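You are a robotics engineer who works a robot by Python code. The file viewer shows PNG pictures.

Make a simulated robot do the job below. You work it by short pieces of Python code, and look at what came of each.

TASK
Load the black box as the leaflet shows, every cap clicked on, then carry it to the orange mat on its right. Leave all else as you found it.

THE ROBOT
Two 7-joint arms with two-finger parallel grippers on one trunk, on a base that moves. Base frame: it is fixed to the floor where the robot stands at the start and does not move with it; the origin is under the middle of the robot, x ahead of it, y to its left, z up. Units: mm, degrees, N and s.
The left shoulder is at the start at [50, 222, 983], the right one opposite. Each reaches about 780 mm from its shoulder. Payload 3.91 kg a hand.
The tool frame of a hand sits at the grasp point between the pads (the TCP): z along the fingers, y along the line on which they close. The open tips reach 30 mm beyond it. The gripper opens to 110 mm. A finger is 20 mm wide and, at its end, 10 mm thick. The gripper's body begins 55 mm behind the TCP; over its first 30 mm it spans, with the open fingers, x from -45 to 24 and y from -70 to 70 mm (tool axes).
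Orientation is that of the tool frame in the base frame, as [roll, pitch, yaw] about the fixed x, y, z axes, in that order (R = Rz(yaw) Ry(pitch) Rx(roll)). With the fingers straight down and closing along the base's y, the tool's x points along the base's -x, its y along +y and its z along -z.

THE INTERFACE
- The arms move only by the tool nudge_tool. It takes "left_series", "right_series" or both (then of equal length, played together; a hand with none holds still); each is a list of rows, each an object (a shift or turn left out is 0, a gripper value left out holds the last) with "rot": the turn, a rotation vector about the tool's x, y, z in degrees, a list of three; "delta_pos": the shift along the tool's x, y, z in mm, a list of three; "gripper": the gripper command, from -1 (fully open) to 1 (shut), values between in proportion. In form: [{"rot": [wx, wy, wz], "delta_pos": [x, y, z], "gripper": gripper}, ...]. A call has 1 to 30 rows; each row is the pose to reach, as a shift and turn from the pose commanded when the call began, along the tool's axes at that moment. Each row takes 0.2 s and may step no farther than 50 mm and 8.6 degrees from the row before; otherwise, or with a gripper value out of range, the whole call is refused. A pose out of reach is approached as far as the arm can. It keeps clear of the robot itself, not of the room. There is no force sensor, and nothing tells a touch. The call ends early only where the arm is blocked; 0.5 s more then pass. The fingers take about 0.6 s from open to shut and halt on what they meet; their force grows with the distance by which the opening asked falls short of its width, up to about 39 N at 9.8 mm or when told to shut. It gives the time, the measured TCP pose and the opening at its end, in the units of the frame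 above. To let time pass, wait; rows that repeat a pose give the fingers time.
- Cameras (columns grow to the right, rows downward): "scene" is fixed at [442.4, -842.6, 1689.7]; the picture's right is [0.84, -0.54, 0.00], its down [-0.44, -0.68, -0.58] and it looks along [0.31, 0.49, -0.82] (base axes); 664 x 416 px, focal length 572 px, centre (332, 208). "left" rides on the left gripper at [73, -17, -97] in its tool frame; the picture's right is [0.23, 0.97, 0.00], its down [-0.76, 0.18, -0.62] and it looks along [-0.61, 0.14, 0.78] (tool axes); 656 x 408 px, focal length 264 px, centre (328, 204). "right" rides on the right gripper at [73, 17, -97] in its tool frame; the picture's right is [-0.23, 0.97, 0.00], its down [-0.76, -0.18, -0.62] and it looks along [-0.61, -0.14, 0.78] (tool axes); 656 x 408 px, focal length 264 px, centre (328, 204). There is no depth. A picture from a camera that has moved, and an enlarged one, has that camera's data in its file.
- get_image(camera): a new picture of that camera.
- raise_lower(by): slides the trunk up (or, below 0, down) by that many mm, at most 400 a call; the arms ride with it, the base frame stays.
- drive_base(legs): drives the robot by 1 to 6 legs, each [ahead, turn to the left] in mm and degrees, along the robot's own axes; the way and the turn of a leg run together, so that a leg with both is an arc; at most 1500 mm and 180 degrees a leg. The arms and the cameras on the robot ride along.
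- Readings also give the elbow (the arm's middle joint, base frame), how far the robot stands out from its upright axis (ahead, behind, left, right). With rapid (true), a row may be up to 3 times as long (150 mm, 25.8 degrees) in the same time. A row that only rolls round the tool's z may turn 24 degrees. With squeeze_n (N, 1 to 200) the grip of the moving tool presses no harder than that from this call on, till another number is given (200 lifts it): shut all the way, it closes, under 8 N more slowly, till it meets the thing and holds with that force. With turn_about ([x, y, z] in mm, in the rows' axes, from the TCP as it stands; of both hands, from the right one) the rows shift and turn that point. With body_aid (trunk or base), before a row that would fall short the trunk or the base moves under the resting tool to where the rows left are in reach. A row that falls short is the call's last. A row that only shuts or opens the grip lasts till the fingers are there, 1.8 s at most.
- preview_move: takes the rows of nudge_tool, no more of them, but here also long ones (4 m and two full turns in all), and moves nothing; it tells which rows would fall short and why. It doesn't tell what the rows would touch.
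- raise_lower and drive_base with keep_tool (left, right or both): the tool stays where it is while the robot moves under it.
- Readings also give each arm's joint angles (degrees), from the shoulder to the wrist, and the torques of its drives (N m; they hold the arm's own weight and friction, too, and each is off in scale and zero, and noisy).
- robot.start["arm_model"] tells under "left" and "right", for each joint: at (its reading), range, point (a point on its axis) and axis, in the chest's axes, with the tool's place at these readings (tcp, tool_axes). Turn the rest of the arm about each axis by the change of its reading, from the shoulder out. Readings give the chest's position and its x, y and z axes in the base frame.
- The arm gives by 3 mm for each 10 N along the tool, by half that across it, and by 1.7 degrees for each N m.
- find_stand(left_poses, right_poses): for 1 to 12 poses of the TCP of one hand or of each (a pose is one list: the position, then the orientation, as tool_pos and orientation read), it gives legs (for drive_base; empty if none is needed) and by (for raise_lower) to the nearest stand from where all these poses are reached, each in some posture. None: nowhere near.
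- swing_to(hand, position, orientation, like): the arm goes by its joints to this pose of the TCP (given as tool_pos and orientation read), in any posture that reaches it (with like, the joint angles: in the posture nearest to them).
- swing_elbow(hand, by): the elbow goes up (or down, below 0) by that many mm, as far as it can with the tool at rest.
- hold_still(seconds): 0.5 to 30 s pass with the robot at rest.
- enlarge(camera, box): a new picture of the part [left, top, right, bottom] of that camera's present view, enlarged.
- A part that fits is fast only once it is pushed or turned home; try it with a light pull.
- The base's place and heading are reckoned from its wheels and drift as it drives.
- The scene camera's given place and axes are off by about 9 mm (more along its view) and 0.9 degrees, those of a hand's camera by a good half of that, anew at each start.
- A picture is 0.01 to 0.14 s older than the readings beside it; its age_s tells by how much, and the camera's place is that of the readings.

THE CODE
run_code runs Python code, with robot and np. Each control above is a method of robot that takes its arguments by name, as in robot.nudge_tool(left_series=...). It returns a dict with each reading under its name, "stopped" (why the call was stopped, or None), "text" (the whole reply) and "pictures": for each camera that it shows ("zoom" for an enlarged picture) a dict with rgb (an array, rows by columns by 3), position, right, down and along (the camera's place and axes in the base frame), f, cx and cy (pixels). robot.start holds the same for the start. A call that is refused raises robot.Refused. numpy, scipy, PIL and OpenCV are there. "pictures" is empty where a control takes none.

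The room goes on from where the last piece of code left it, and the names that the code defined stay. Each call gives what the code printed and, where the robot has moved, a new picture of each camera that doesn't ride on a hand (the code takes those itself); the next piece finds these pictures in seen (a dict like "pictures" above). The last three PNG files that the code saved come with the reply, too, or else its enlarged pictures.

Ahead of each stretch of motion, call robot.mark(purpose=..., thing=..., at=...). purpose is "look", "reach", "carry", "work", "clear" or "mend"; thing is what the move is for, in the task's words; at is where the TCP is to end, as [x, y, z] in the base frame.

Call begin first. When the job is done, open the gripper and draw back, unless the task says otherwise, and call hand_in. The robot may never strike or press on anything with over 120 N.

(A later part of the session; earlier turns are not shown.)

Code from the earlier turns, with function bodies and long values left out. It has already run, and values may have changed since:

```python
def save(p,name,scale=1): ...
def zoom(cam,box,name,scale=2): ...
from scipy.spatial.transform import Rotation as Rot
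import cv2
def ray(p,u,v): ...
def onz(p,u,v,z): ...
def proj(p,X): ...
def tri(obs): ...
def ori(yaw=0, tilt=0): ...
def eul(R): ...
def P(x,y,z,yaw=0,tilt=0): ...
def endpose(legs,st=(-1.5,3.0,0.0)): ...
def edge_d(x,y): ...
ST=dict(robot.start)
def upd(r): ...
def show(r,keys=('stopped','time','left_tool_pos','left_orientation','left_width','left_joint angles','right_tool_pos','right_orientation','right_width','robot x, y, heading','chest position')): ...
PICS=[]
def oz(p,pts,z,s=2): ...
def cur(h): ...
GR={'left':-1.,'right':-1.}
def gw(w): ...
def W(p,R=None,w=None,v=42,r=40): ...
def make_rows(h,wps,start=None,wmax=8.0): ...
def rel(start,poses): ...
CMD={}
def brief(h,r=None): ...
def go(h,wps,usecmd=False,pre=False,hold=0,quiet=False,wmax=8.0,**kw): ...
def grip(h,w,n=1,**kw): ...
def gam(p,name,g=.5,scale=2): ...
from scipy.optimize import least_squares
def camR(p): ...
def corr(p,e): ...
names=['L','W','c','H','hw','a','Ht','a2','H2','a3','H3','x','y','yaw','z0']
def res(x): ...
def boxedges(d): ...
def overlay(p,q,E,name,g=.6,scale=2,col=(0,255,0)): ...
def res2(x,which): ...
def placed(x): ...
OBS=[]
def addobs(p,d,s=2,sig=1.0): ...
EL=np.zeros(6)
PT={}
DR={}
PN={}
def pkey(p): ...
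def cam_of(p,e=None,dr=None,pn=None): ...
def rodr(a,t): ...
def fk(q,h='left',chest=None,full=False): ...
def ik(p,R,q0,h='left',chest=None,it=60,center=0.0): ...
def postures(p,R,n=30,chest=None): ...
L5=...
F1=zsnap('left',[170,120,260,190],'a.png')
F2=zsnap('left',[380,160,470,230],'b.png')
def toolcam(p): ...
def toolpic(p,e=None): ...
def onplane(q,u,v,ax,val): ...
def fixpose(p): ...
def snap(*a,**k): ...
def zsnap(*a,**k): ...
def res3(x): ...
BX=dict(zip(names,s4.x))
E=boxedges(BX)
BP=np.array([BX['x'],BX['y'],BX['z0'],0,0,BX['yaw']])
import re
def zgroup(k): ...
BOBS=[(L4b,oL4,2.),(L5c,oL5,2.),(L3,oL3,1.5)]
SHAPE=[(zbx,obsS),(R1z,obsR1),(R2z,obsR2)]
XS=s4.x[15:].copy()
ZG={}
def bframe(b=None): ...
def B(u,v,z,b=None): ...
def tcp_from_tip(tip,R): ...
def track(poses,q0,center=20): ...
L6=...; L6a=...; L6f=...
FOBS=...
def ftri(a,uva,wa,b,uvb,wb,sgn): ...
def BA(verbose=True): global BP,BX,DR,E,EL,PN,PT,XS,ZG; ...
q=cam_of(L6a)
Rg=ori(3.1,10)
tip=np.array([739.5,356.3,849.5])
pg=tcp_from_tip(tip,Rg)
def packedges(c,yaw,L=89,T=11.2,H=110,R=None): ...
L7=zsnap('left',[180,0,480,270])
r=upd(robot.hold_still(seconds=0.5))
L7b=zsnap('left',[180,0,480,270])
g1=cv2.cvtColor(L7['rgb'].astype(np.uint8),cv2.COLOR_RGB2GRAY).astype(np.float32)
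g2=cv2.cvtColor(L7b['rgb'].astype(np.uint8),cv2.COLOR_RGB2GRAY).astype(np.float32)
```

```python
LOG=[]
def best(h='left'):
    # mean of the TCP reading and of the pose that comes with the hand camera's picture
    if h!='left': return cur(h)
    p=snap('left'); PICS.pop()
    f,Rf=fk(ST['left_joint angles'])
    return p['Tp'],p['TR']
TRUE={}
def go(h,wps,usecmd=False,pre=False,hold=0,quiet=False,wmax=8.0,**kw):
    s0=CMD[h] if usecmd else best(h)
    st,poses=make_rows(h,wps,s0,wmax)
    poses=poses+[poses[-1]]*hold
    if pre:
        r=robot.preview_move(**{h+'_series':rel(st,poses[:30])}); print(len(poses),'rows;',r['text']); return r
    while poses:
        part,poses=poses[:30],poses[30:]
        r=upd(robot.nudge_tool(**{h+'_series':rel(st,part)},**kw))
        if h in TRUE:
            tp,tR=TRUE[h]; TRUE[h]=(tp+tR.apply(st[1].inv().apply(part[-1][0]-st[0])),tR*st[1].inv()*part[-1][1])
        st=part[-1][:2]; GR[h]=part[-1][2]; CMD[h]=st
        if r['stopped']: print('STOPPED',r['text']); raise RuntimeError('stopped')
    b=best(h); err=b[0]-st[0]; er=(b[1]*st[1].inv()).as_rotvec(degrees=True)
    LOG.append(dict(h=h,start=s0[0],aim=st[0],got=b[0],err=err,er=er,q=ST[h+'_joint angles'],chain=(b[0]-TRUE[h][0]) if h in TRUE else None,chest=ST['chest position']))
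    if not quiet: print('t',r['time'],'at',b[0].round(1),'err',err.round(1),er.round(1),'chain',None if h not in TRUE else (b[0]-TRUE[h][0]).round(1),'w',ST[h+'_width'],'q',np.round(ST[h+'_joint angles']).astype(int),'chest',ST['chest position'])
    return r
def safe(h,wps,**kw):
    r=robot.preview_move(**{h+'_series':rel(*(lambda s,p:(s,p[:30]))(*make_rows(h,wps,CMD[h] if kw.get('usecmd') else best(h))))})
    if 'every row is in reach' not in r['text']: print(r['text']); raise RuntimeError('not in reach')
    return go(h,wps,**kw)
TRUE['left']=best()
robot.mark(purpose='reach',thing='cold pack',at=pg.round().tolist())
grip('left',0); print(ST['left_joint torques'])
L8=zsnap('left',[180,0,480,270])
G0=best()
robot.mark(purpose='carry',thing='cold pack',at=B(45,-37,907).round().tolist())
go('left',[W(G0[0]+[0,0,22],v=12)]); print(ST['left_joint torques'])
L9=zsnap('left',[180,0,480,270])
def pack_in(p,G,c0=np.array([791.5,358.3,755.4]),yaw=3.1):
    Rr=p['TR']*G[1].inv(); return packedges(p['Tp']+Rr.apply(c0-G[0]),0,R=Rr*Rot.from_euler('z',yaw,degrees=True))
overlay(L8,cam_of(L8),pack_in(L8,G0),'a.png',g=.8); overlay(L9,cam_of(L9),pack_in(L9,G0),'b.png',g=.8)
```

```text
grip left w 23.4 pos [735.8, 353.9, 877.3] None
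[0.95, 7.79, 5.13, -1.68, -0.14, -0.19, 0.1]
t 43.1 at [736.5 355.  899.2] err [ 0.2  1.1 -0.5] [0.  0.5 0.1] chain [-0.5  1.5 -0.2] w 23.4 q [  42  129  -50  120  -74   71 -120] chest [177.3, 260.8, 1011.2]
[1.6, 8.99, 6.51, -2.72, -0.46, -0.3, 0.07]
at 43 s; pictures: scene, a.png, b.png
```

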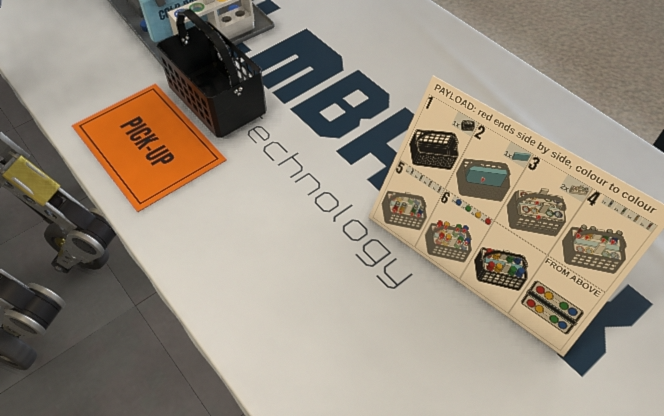

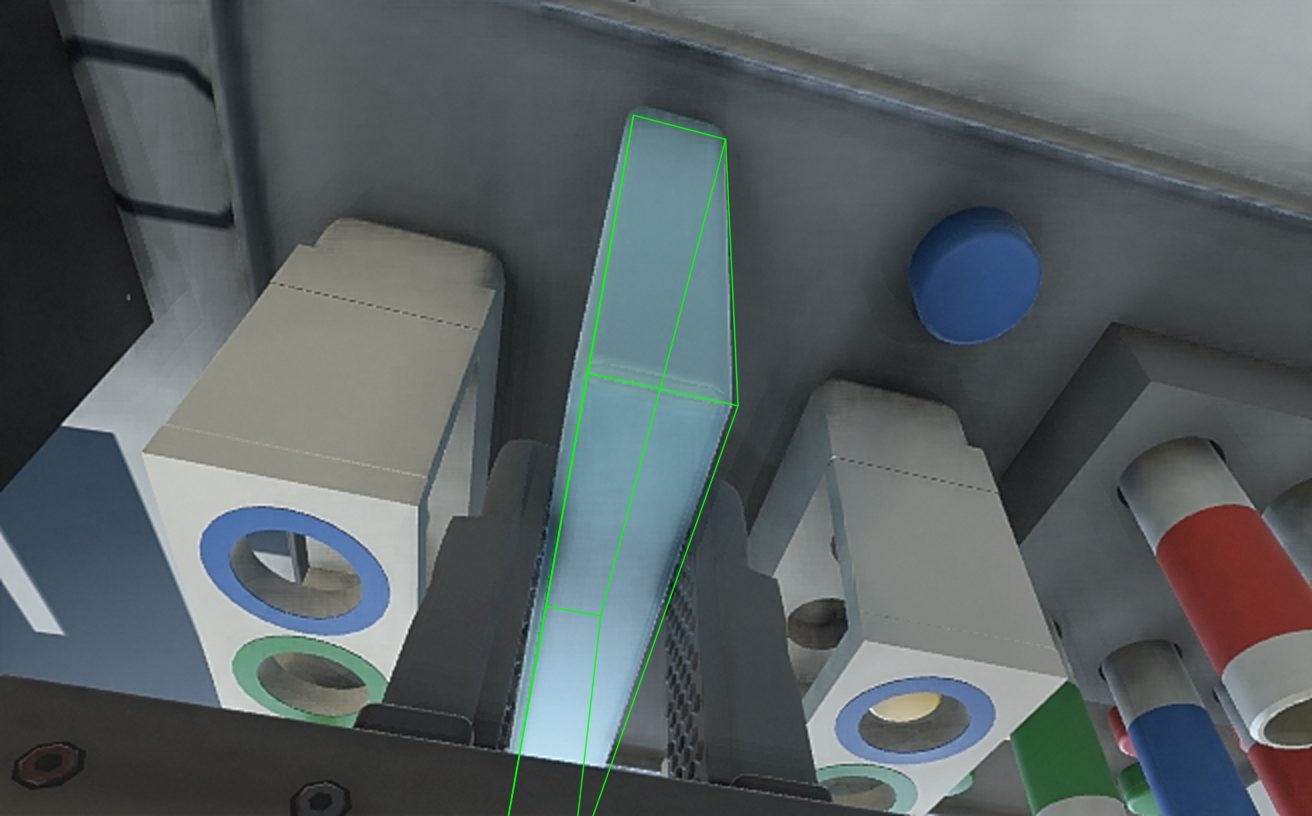

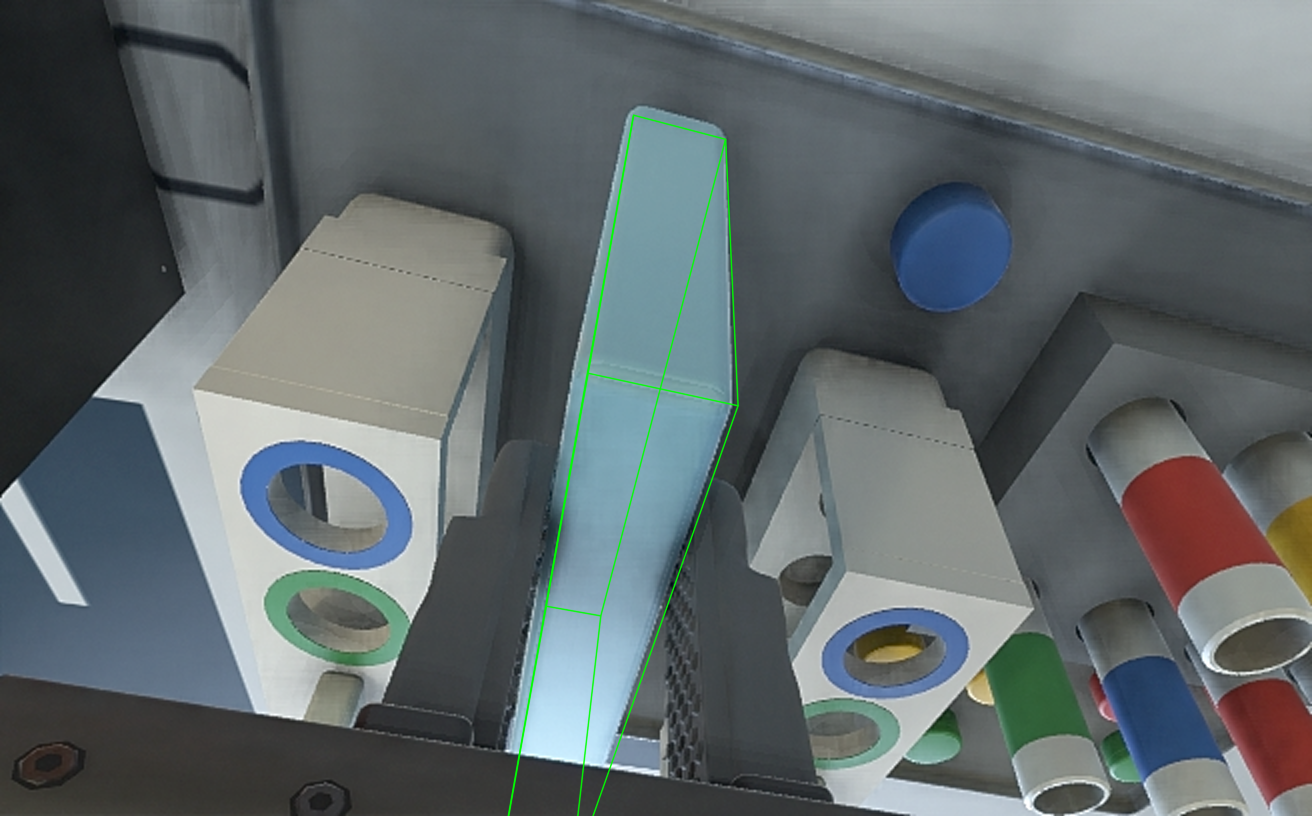

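```python
def obb(c,h,R=None): return (np.array(c,float),np.array(h,float),(R if R is not None else Rot.identity()))
def obb_pts(b,step=4):
    c,h,R=b; ax=[np.linspace(-a,a,max(2,int(2*a/step)+1)) for a in h]; P_=[]
    for k in range(3):
        g=np.stack(np.meshgrid(*[ax[i] if i!=k else [-h[k],h[k]] for i in range(3)],indexing='ij'),-1).reshape(-1,3); P_.append(g)
    return R.apply(np.vstack(P_))+c
def sdf(b,X):
    c,h,R=b; d=np.abs((X-c)@R.as_matrix())-h
    return np.linalg.norm(np.maximum(d,0),axis=1)+np.minimum(d.max(1),0)
def xf(b,p,R): return (p+R.apply(b[0]),b[1],R*b[2])
def grip_model(w):
    m={}
    for s_,n in((1,'+'),(-1,'-')):
        m['tip'+n]=obb([0,s_*(w/2+4.9),16.5],[10,4.9,13.5]); m['fin'+n]=obb([0,s_*(w/2+7.6),-19],[10,7.6,22]); m['car'+n]=obb([0,s_*(w/2+8),-48],[12.5,8,7])
    m['rail']=obb([0,0,-65],[24,55,10]); m['house']=obb([0,0,-88],[28,65,13]); m['brk']=obb([-34.5,0,-83],[10.5,22,28]); m['cam']=obb([80,-11,-108],[18,22,16]); m['wrist']=obb([0,0,-130],[38,38,30])
    return m
def box_model(bp=None):
    bp=BP if bp is None else bp; d=BX; z0=bp[2]; m={}; H=d['H']; L,Wd,c=d['L'],d['W'],d['c']
    for s_ in(1,-1):
        m[f'side{s_}']=obb([0,s_*(Wd-1.5),z0+H/2],[L-c,1.5,H/2]); m[f'end{s_}']=obb([s_*(L-1.5),0,z0+H/2],[1.5,Wd-c,H/2])
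        m[f'ledge{s_}']=obb([0,s_*(Wd-4),z0-1],[L-c,4,8]); m[f'eledge{s_}']=obb([s_*(L-4.5),0,z0-1],[4.5,Wd-c,8])
        m[f'bolt{s_}']=obb([s_*(L-6),0,z0+H-12],[4.5,9.5,12])
        for t_ in(1,-1): m[f'ch{s_}{t_}']=obb([s_*(L-c/2-1.06),t_*(Wd-c/2-1.06),z0+H/2],[1.5,c*.707,H/2],Rot.from_euler('z',45*s_*t_,degrees=True))
    hp=np.array([(-d['a3'],H),(-d['a3'],d['H3']),(-d['a2'],d['H2']),(-d['a'],d['Ht']),(d['a'],d['Ht']),(d['a2'],d['H2']),(d['a3'],d['H3']),(d['a3'],H)])
    for i in range(7):
        a,b=hp[i],hp[i+1]; t_=(b-a)/np.linalg.norm(b-a); n=np.array([t_[1],-t_[0]]); th=3 if i==3 else 2.5; cc=(a+b)/2+n*th
        m[f'handle{i}']=obb([cc[0],0,z0+cc[1]],[np.linalg.norm(b-a)/2,9.5,th],Rot.from_euler('y',-np.arctan2(t_[1],t_[0])))
    m['floor']=obb([0,0,752],[L,Wd,2])
    R=Rot.from_euler('z',bp[5],degrees=True)
    return {k:xf(b,np.array([bp[0],bp[1],0]),R) for k,b in m.items()}
def rack_model(c,yaw,n,top=859.7):
    R=Rot.from_euler('z',yaw,degrees=True); o=np.array([c[0],c[1],0])
    return {n:xf(obb([0,0,top-42.5],[97.3,23.7,42.5]),o,R),n+'base':xf(obb([0,0,top-95],[97.3,19.7,10]),o,R),n+'tab':xf(obb([0,0,top+32.5],[14,6,32.5]),o,R)}
ENV={}
ENV.update(rack_model((PT['r1b']+PT['r1r'])/2,2.7,'rack1')); ENV.update(rack_model((PT['r2b']+PT['r2r'])/2,2.6,'rack2'))
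for i in range(8): ENV[f't{i}']=obb([*PT[f't{i}'][:2],811],[12,12,55])
ENV['tray']=obb([830,465,752],[150,210,2.5],Rot.from_euler('z',3,degrees=True))
def clearance(poses,held=None,w=None,env=None,skip=(),lim=8,sub=2):
    env=dict(ENV,**box_model()) if env is None else env; worst={}
    dense=[]
    for i,(p,R,g) in enumerate(poses):
        if i and sub>1:
            p0,R0,g0=poses[i-1]
            for k in range(1,sub): dense.append((p0+(p-p0)*k/sub,R0*Rot.from_rotvec((R0.inv()*R).as_rotvec()*k/sub),g0+(g-g0)*k/sub,i))
        dense.append((p,R,g,i))
    pc={}
    for p,R,g,i in dense:
        ww=round(w if w is not None else 55*(1-g),0); m=grip_model(ww)
        if held: m.update(held)
        for k,b in m.items():
            bw=xf(b,p,R); X=None
            for n,o in env.items():
                if any(re.match(a,k) and re.match(b_,n) for a,b_ in skip): continue
                if sdf(o,bw[0][None])[0]>np.linalg.norm(b[1])+lim: continue
                if X is None:
                    if (k,ww) not in pc: pc[(k,ww)]=obb_pts(b,3)
                    X=R.apply(pc[(k,ww)])+p
                dmin=sdf(o,X).min()
                if dmin<lim and dmin<worst.get((k,n),(99,))[0]: worst[(k,n)]=(round(float(dmin),1),i)
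    print(len(poses),'rows; near:',sorted([(v,k) for k,v in worst.items()])[:14])
    return worst
def plan(wps,h='left',start=None,wmax=8.0): return make_rows(h,wps,start if start is not None else best(h),wmax)[1]
# the pack in the tool frame
Rp=G0[1].inv()*Rot.from_euler('z',3.0,degrees=True); cp=G0[1].inv().apply(np.array([790.5,358,810.4])-G0[0]); cp[1]=0
Rp=Rot.from_euler('y',0)*Rp
HP={'pack':obb(cp,[89,12,55],Rp)}; print(cp,Rp.as_euler('xyz',degrees=True))
def rolled(yaw,roll,tilt=0): return Rot.from_euler('z',yaw,degrees=True)*Rot.from_euler('x',-roll,degrees=True)*ori(0,tilt)
yb=BP[5]+180
Ra=rolled(yb,2.5); Rb=rolled(yb-15,2.5); print(Ra.apply([0,0,1]))
p0=best()[0]
wp1=[W([736,355,1020],G0[1],v=35,r=50),W([678,275,1035],ori(72,3),r=60),W(tcp_from_tip(B(-20,-55,1003),Ra),Ra,r=40),W(tcp_from_tip(B(42,-38,1000),Ra),Ra,v=30)]
ps=plan(wp1); clearance(ps,HP,w=24,lim=15)
wp2=[W(tcp_from_tip(B(42,-38,925),Ra),Ra,v=22,r=15),W(tcp_from_tip(B(40,-39,888),Rb),Rb,v=14,r=5),W(tcp_from_tip(B(40,-39,879),Rb),Rb,v=8)]
ps2=plan(wp2,start=ps[-1][:2]); clearance(ps2,HP,w=24); clearance(ps2[-1:],None,w=28)
go('left',wp1+wp2,pre=True)
```

```text
[-42.07342857   0.          75.57636305] [-179.99899623   -9.8257386   179.71392422]
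[ 0.04337396  0.00462066 -0.99904822]
19 rows; near: [((11.4, 17), ('pack', 'end-1')), ((11.6, 17), ('pack', 'ch-1-1')), ((12.3, 18), ('pack', 'handle5')), ((13.6, 18), ('pack', 'handle1')), ((13.6, 18), ('pack', 'handle4')), ((14.3, 18), ('pack', 'handle2')), ((14.4, 18), ('pack', 'handle3'))]
9 rows; near: [((2.2, 8), ('pack', 'side-1')), ((2.3, 7), ('car-', 'handle3')), ((2.3, 8), ('pack', 'bolt-1')), ((2.5, 3), ('fin-', 'handle3')), ((2.5, 3), ('fin-', 'handle4')), ((2.7, 8), ('brk', 'handle3')), ((2.9, 8), ('rail', 'handle3')), ((3.2, 5), ('pack', 'handle1')), ((3.3, 8), ('rail', 'handle4')), ((3.6, 8), ('tip+', 'side-1')), ((4.1, 7), ('pack', 'handle0')), ((6.0, 7), ('car-', 'handle4')), ((6.7, 2), ('tip-', 'handle3')), ((6.7, 2), ('tip-', 'handle4'))]
1 rows; near: [((0.6, 0), ('car-', 'handle3')), ((2.7, 0), ('brk', 'handle3')), ((2.9, 0), ('rail', 'handle3')), ((3.3, 0), ('rail', 'handle4')), ((3.4, 0), ('tip+', 'side-1')), ((4.3, 0), ('car-', 'handle4')), ((5.3, 0), ('fin-', 'handle3')), ((7.1, 0), ('fin-', 'handle4'))]
26 rows; every row is in reach
at 43 s; pictures: scene
```

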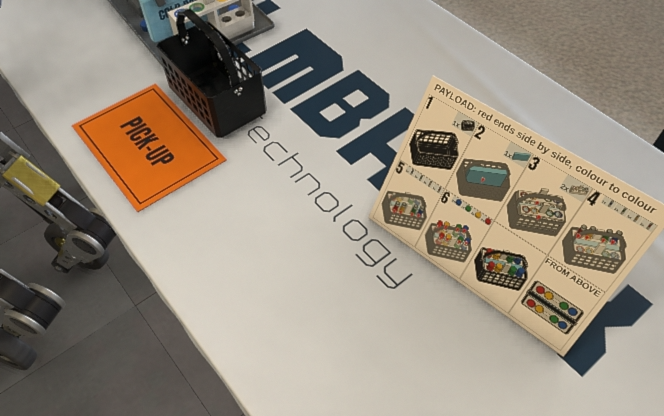

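```python
wp1[-1]=W(tcp_from_tip(B(42,-41,1000),Ra),Ra,v=30)
go('left',wp1)
L10=snap('left'); L10a=zsnap('left',[170,0,500,260]); overlay(L10a,cam_of(L10a),placed(BP),'a.png'); gam(L10,'b.png',.7)
```

```text
t 47.9 at [ 706.7   63.2 1031.7] err [-2.7 -0.2  1.8] [-0.2 -0.6 -0.3] chain [-1.6  1.3  1.9] w 23.4 q [-32 139  38  82 -53  91  -7] chest [177.4, 260.3, 1011.2]
at 48 s; pictures: scene, a.png, b.png
```

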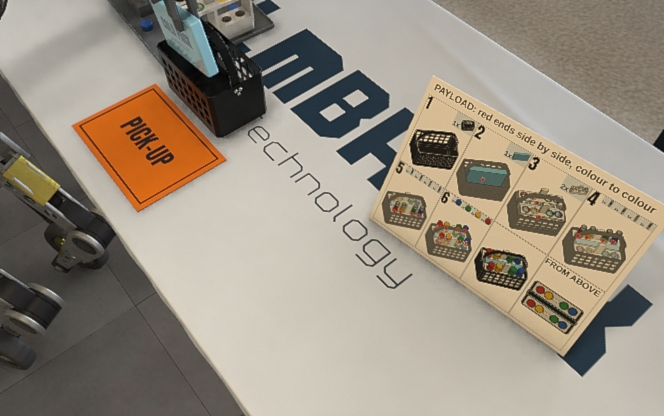

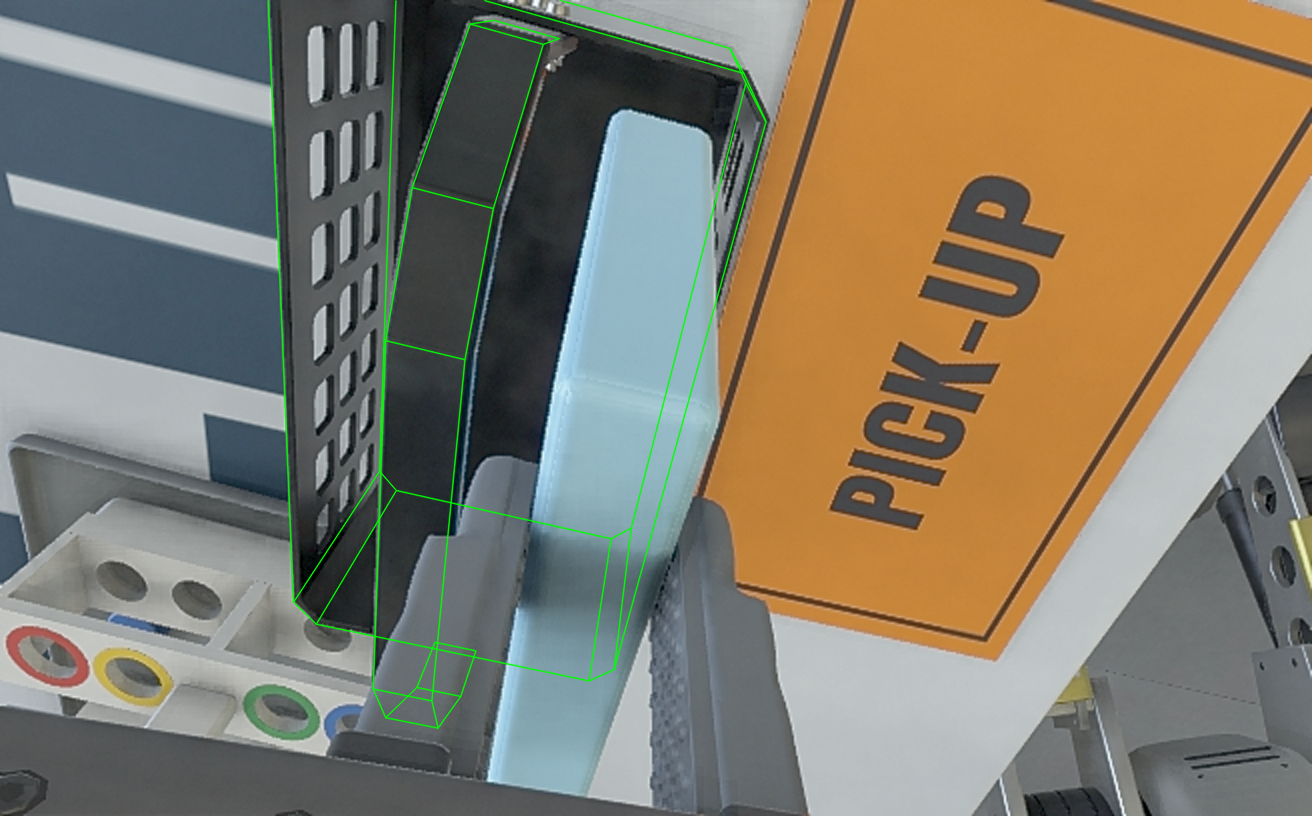

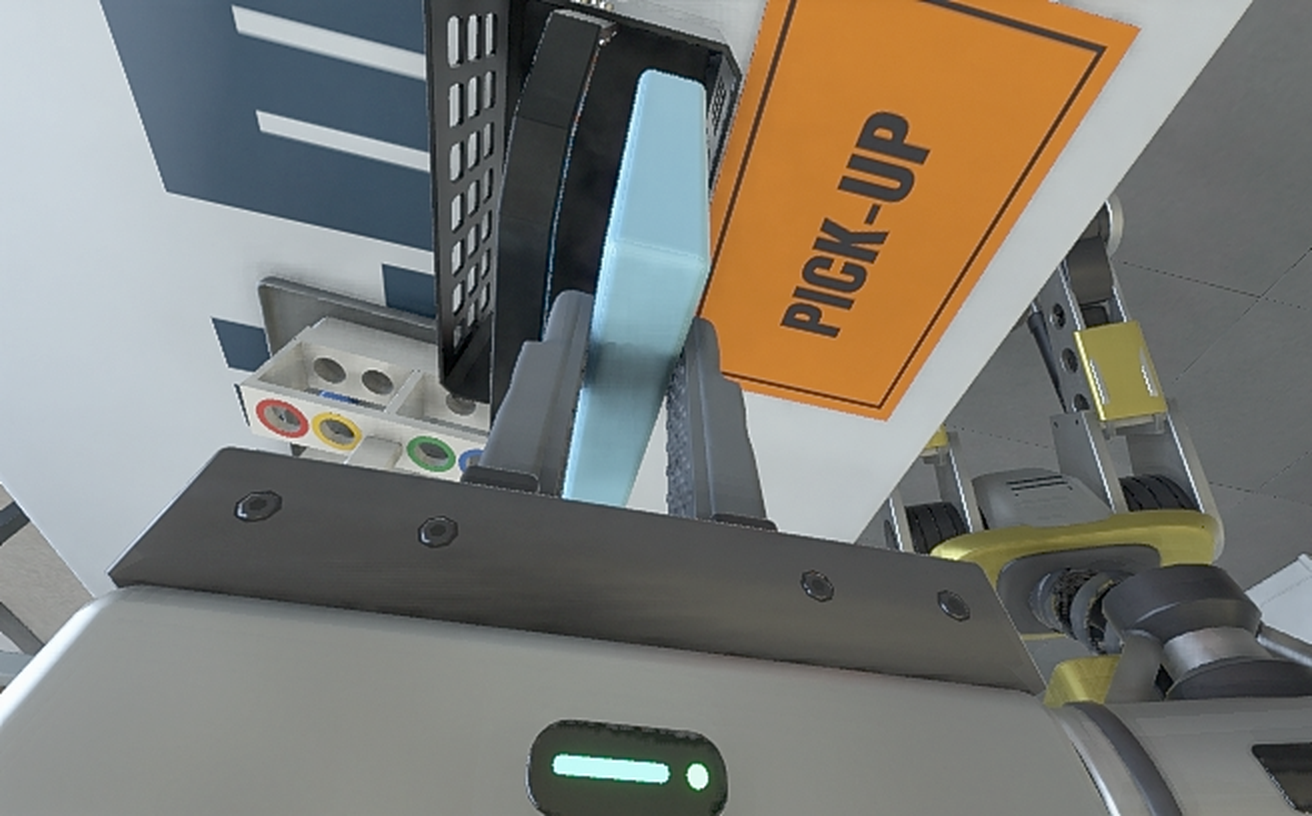

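```python
addobs(L10a,dict(mat_l=(995,661),m4=(12,205),m7=(7,174),i1=(205,414),r1r=(47,656),r1y=(132,677),r1g=(281,712)),sig=1.2)
OBS[:]=[o for o in OBS if not(o[0] is L10a and o[1] in('mat_l','m4','m7','i1'))]
addobs(L10,dict(m1=(167,190)),sig=.7)
Rb=rolled(yb-13,2.5)
go('left',[W(tcp_from_tip(B(42,-41,922),Ra),Ra,v=22)])
ps2=plan([W(tcp_from_tip(B(41,-39.5,890),Rb),Rb,v=14,r=5),W(tcp_from_tip(B(41,-39.5,879),Rb),Rb,v=8)]); clearance(ps2,HP,w=24); clearance(ps2[-1:],None,w=28)
L11=zsnap('left',[170,0,500,260]); overlay(L11,cam_of(L11),placed(BP),'a.png'); S=zsnap('scene',[140,0,290,145]); gam(S,'s.png',.7)
```

```text
t 49.4 at [708.7  63.1 951.8] err [-0.7 -0.3 -0.2] [ 0.2 -0.1  0.3] chain [-2.2  0.6  1.7] w 23.4 q [-36 136  34  90 -57  80  -3] chest [177.4, 260.3, 1011.2]
5 rows; near: [((3.0, 3), ('car-', 'handle3')), ((3.0, 4), ('rail', 'handle3')), ((3.1, 2), ('pack', 'side-1')), ((3.3, 4), ('rail', 'handle4')), ((3.4, 4), ('brk', 'handle3')), ((3.5, 4), ('pack', 'bolt-1')), ((3.5, 4), ('tip+', 'side-1')), ((4.2, 2), ('fin-', 'handle3')), ((5.3, 4), ('pack', 'handle0')), ((6.2, 3), ('car-', 'handle4')), ((6.4, 2), ('pack', 'ch1-1')), ((6.8, 0), ('fin-', 'handle4')), ((7.1, 1), ('pack', 'handle1')), ((7.5, 2), ('pack', 'end1'))]
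1 rows; near: [((1.3, 0), ('car-', 'handle3')), ((3.0, 0), ('rail', 'handle3')), ((3.3, 0), ('rail', 'handle4')), ((3.4, 0), ('brk', 'handle3')), ((3.4, 0), ('tip+', 'side-1')), ((4.5, 0), ('car-', 'handle4')), ((5.5, 0), ('fin-', 'handle3')), ((7.1, 0), ('fin-', 'handle4'))]
at 49 s; pictures: scene, a.png, s.png
```

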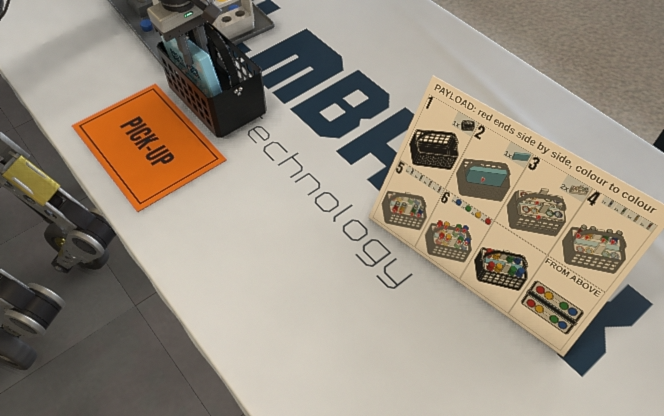

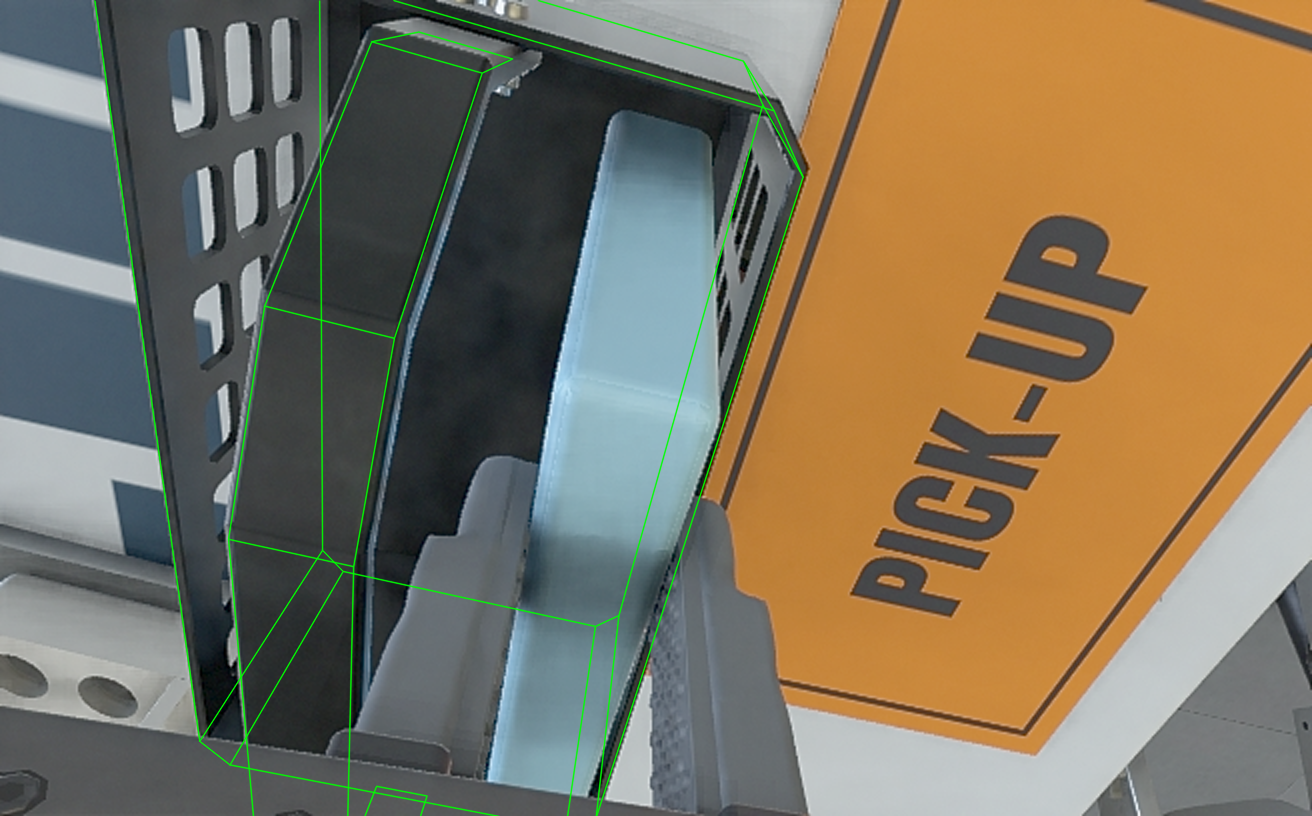

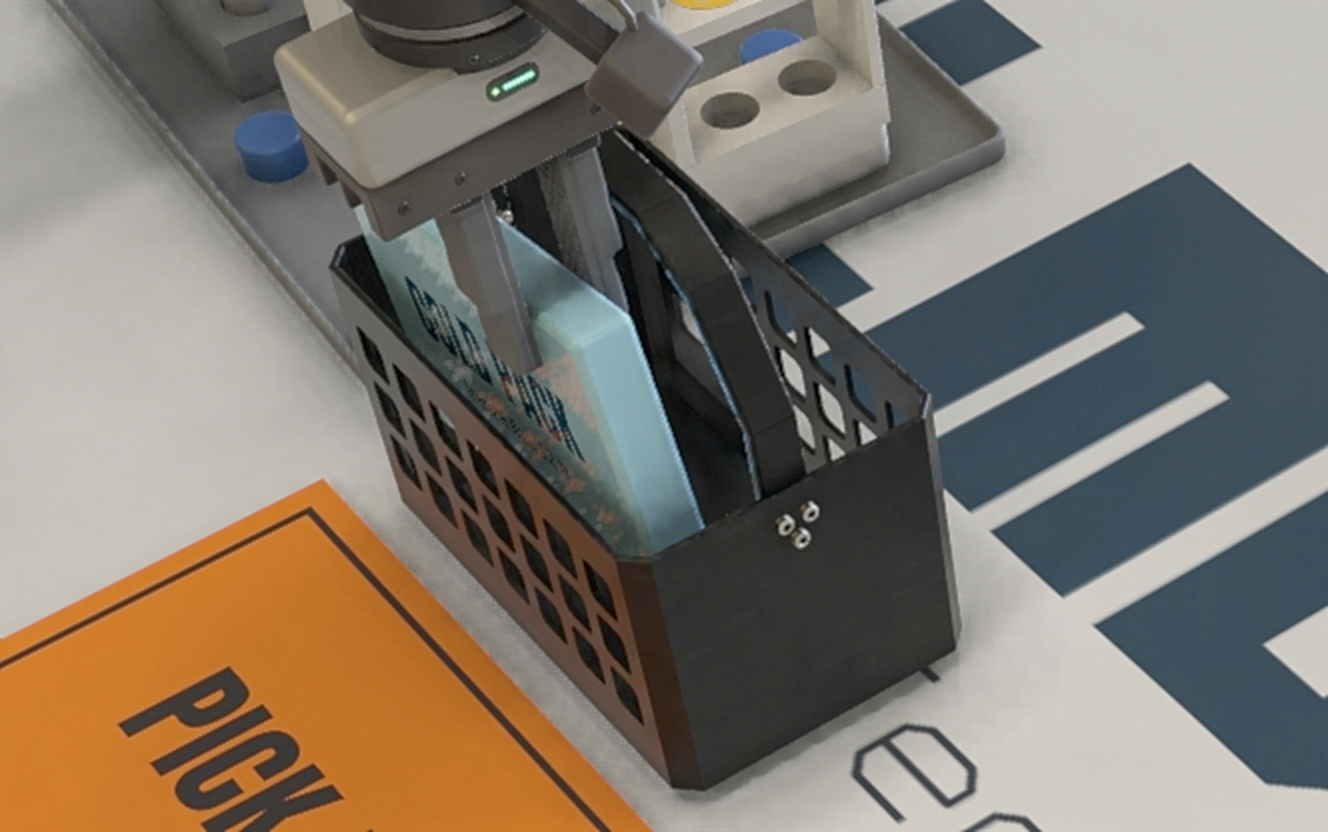

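```python
go('left',[W(tcp_from_tip(B(41.5,-39.3,890),Rb),Rb,v=14,r=5),W(tcp_from_tip(B(41.5,-39.3,878.5),Rb),Rb,v=8)])
L12=zsnap('left',[170,0,500,260]); overlay(L12,cam_of(L12),placed(BP),'a.png'); S=zsnap('scene',[140,0,290,145]); gam(S,'s.png',.7)
b=best(); clearance([(b[0],b[1],0)],HP,w=24)
```

```text
t 50.7 at [712.2  66.5 907.4] err [ 1.2  2.1 -1. ] [ 0.   0.4 -0.1] chain [-0.9  2.7  0.7] w 23.4 q [-40 133  34  93 -61  75 -15] chest [177.4, 260.3, 1011.2]
1 rows; near: [((1.0, 0), ('brk', 'handle3')), ((1.2, 0), ('rail', 'handle3')), ((1.3, 0), ('car-', 'handle3')), ((1.5, 0), ('pack', 'bolt-1')), ((1.6, 0), ('rail', 'handle4')), ((2.6, 0), ('tip+', 'side-1')), ((4.3, 0), ('pack', 'side-1')), ((5.1, 0), ('car-', 'handle4')), ((5.1, 0), ('pack', 'handle0')), ((7.0, 0), ('pack', 'end-1')), ((7.2, 0), ('fin-', 'handle3'))]
at 51 s; pictures: scene, a.png, s.png
```

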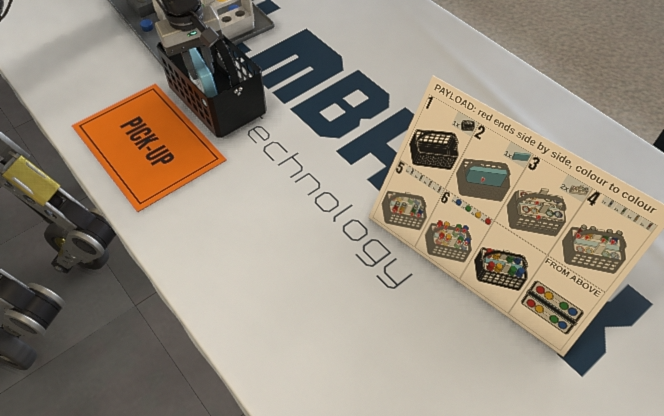

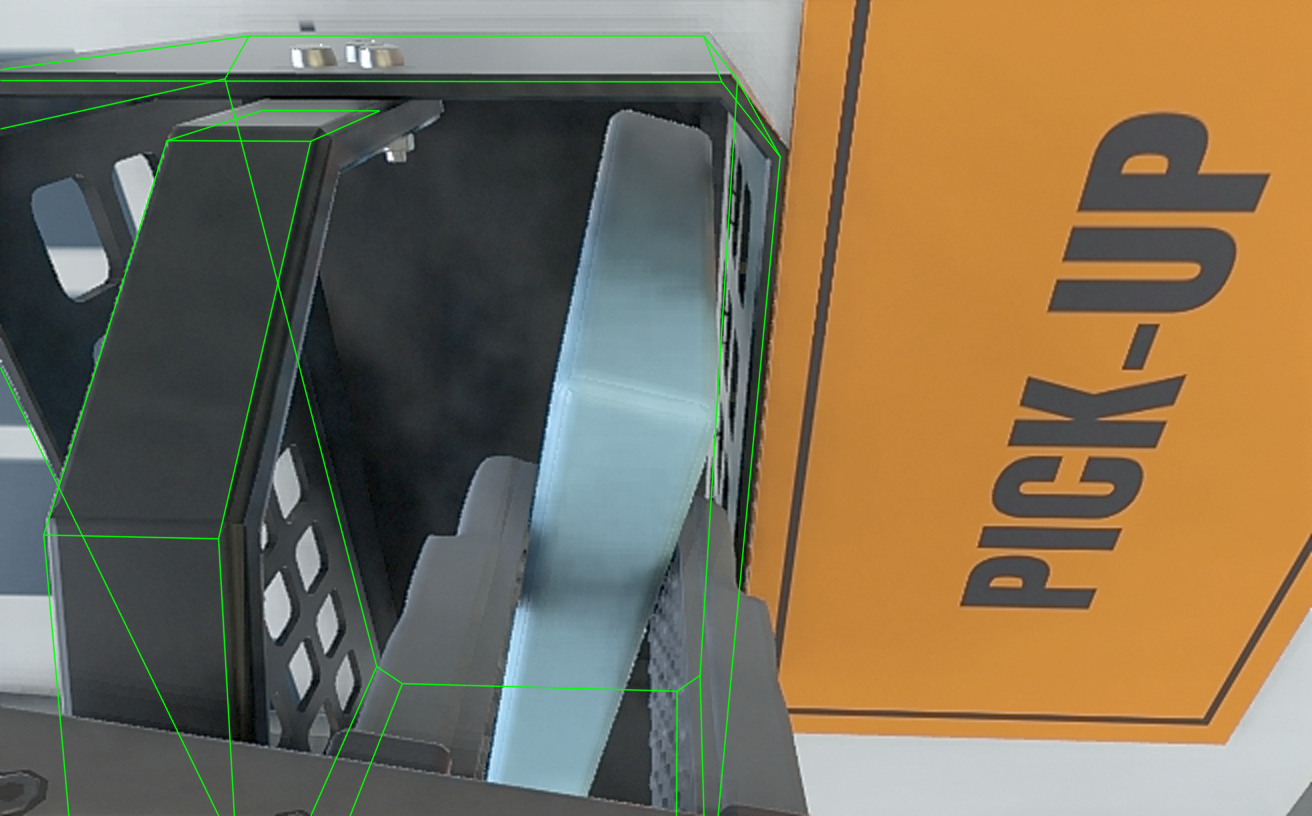

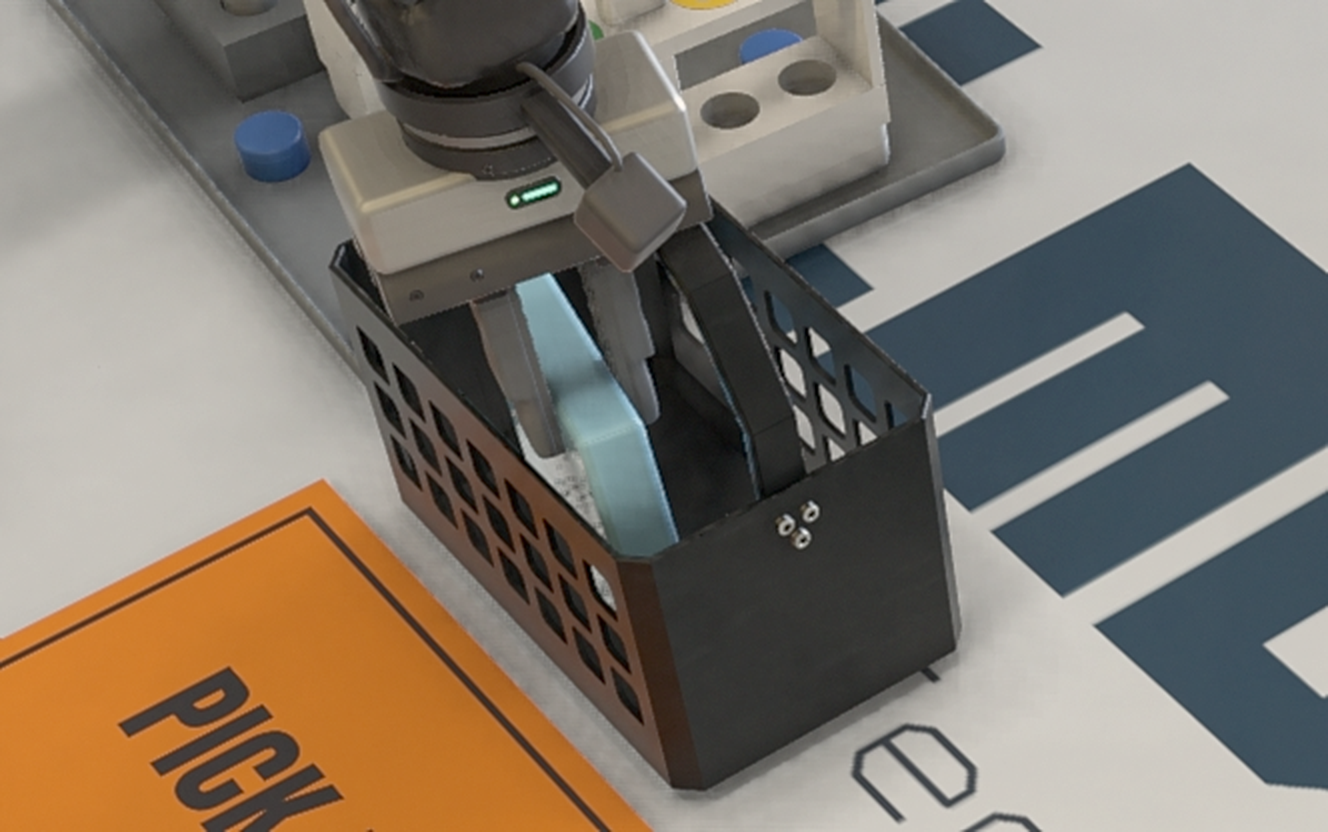

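```python
grip('left',0,n=4,squeeze_n=1)
L13=zsnap('left',[170,0,500,260]); gam(L13,'a.png',.6); S=zsnap('scene',[140,0,290,145]); gam(S,'s.png',.7)
```

```text
grip left w 24.0 pos [711.8, 65.7, 908.9] None
at 52 s; pictures: scene, a.png, s.png
```

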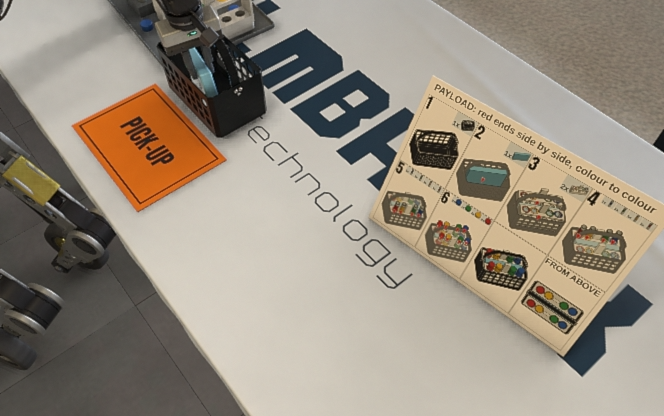

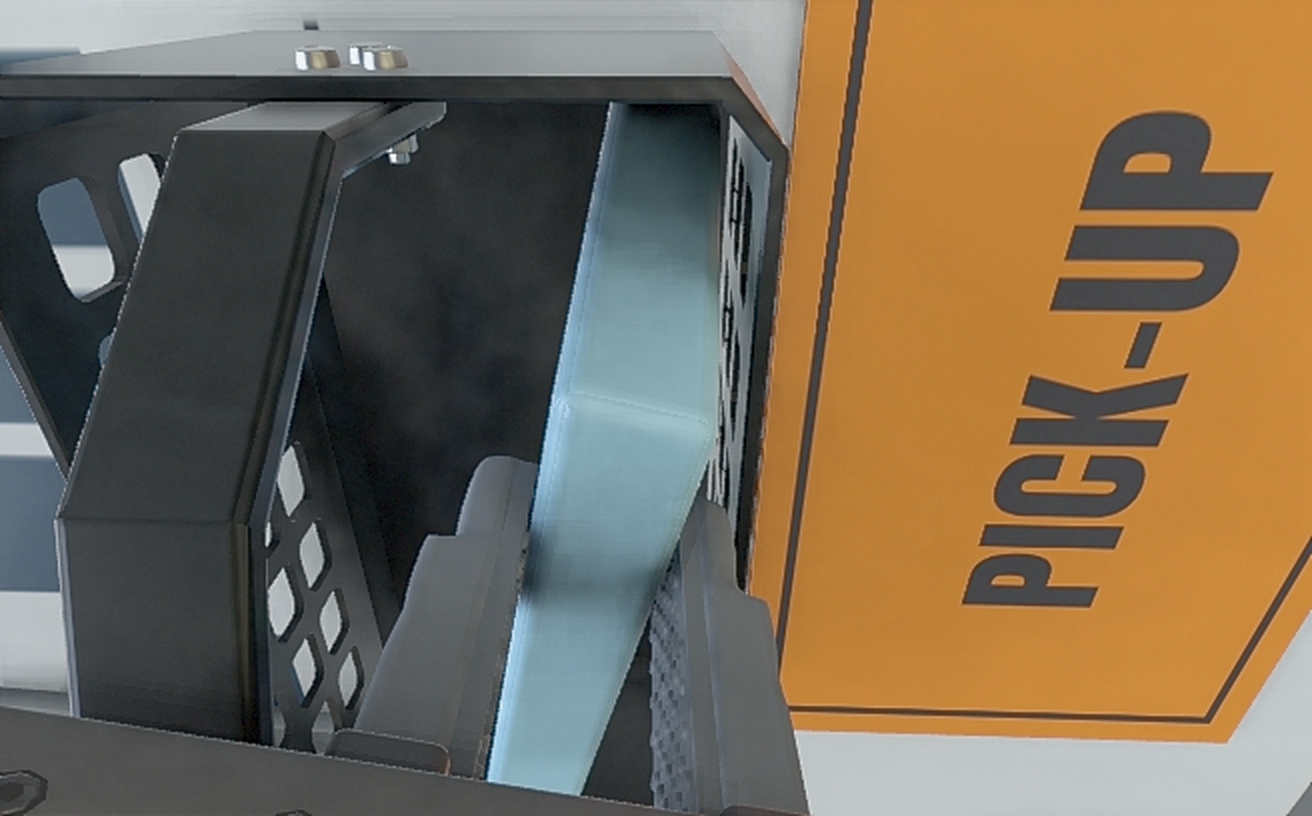

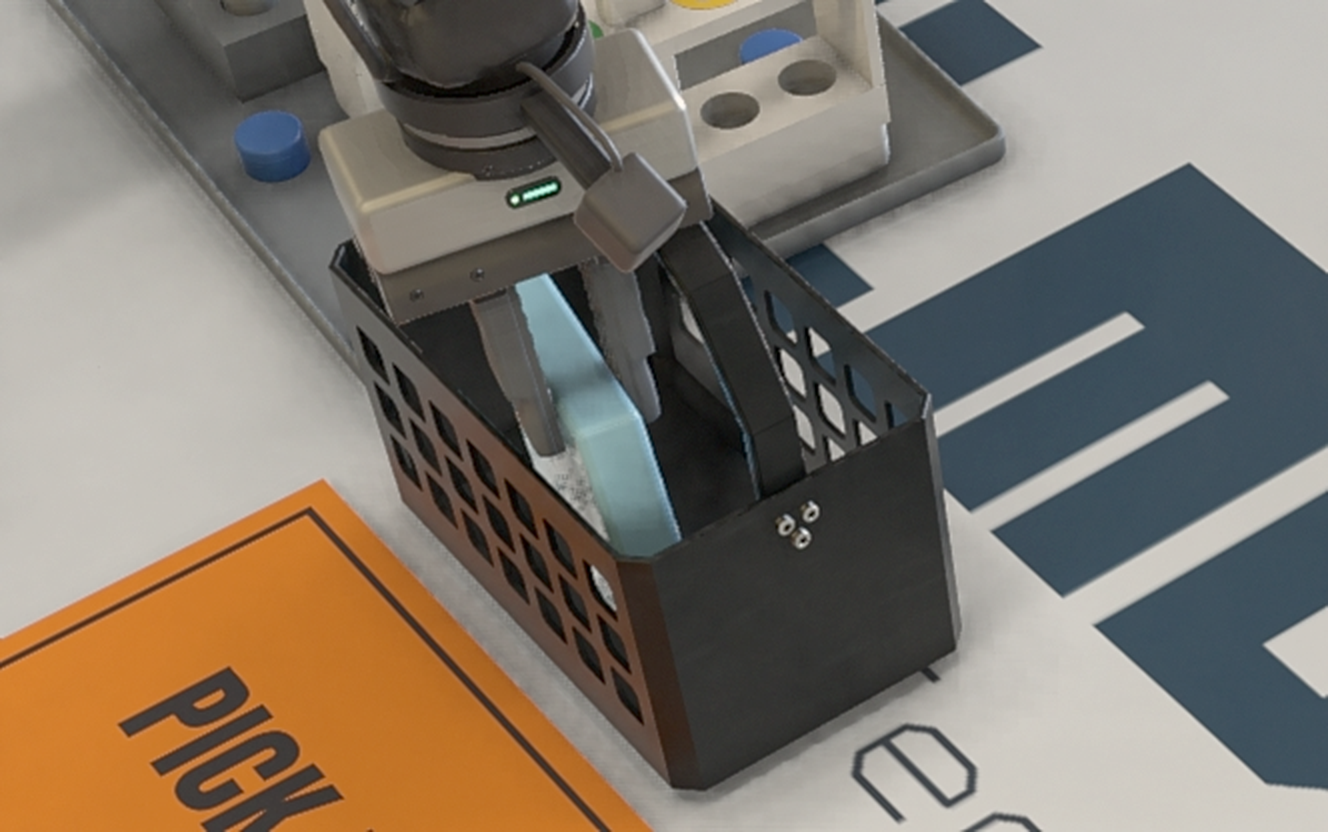

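```python
o,U,V=bframe(); b=best()
go('left',[W(b[0]-U*18-V*0.6+[0,0,.3],v=3.5)])
L14=zsnap('left',[170,0,500,260]); overlay(L14,cam_of(L14),placed(BP),'a.png'); S=zsnap('scene',[140,0,290,145]); gam(S,'s.png',.7)
```

```text
t 53.3 at [710.8  83.3 908.8] err [ 0.7  0.  -0.2] [-0.   0.1  0.1] chain [0.2 1.7 1.9] w 24.0 q [-38 130  32  97 -62  75 -14] chest [177.3, 260.2, 1011.2]
at 53 s; pictures: scene, a.png, s.png
```

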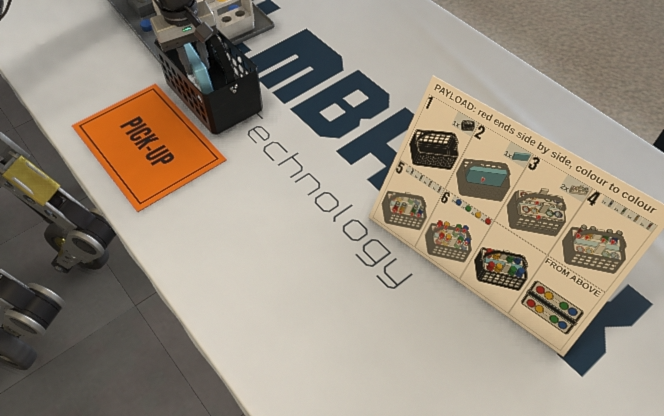

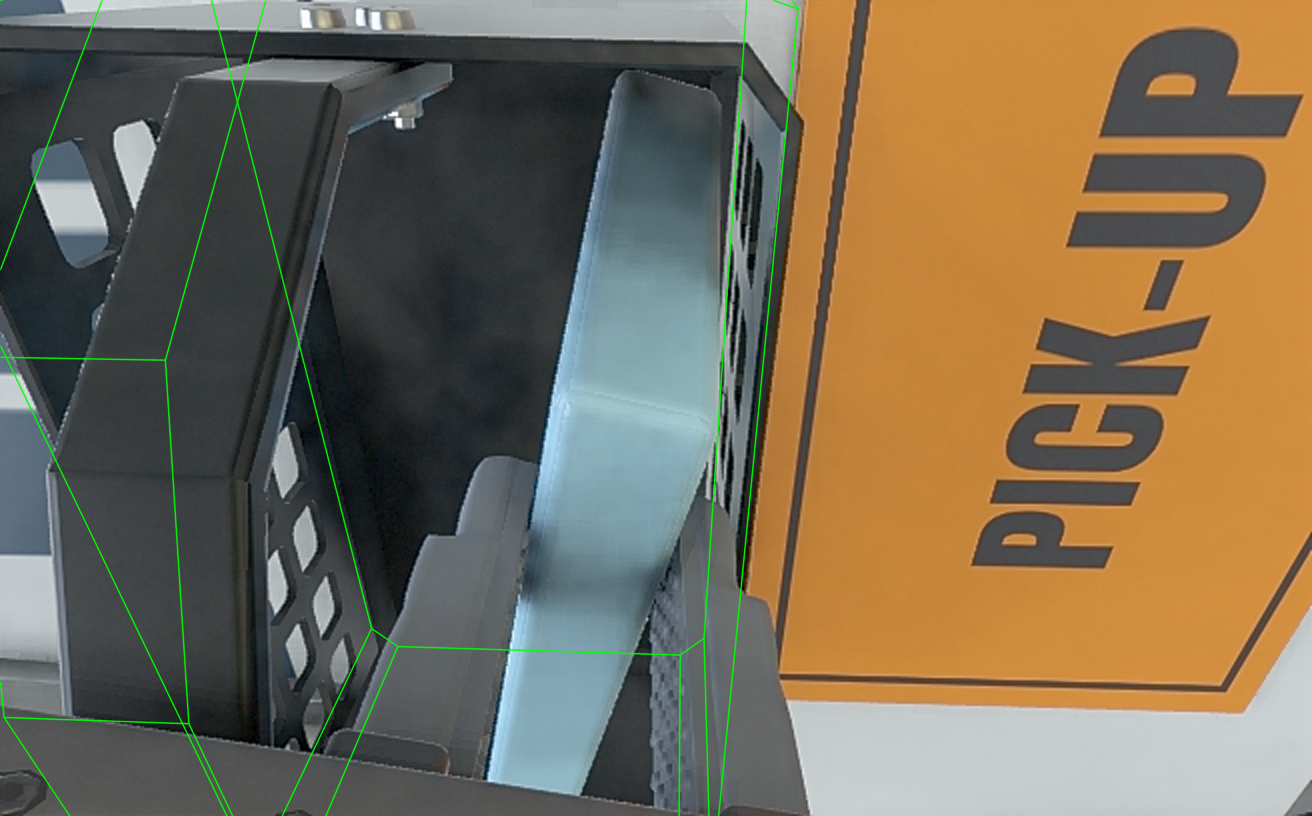

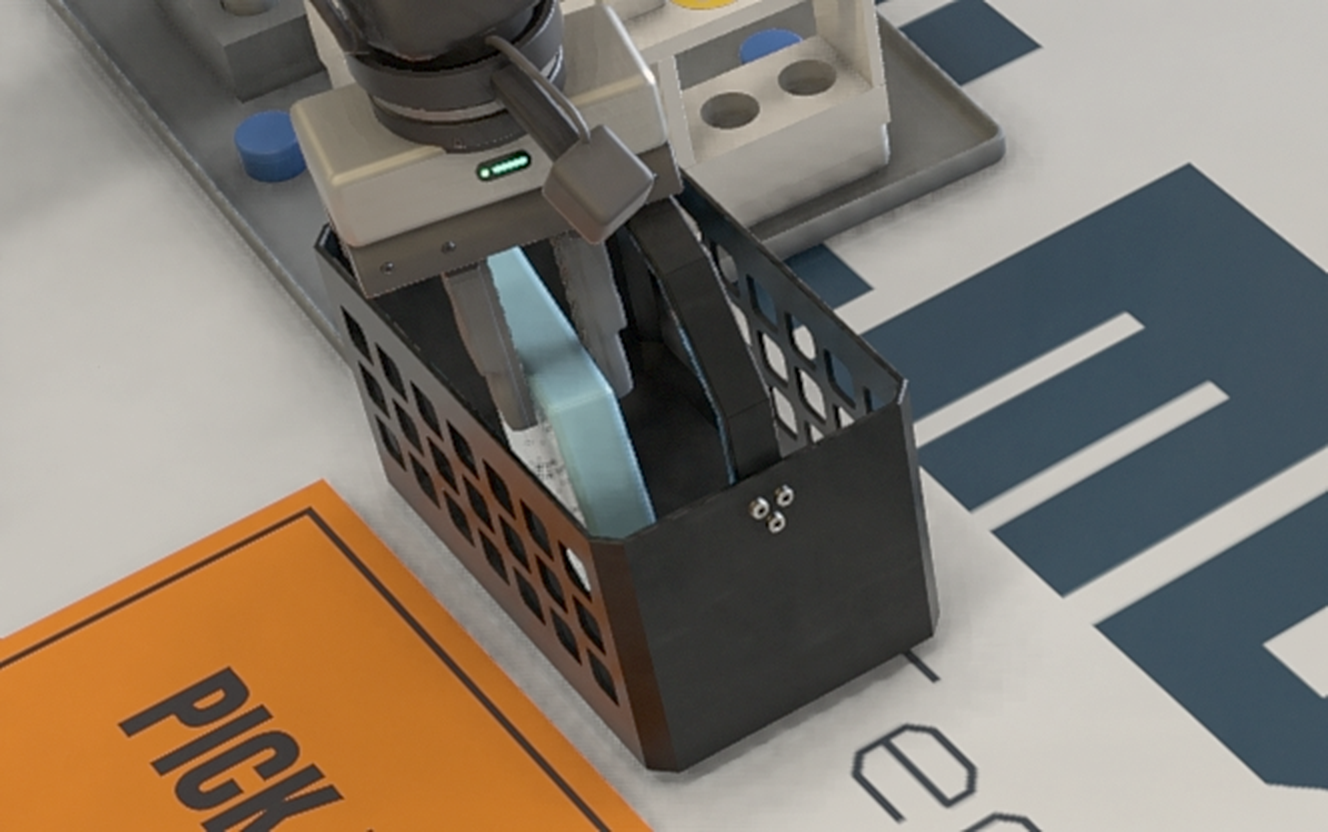

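```python
robot.mark(purpose='clear',thing='cold pack',at=best()[0].round().tolist())
grip('left',27.5,n=3)
L15=zsnap('left',[170,0,500,260]); gam(L15,'a.png',.6); S=zsnap('scene',[140,0,290,145]); gam(S,'s.png',.7)
```

```text
grip left w 25.8 pos [709.3, 84.1, 909.1] None
at 56 s; pictures: scene, a.png, s.png
```

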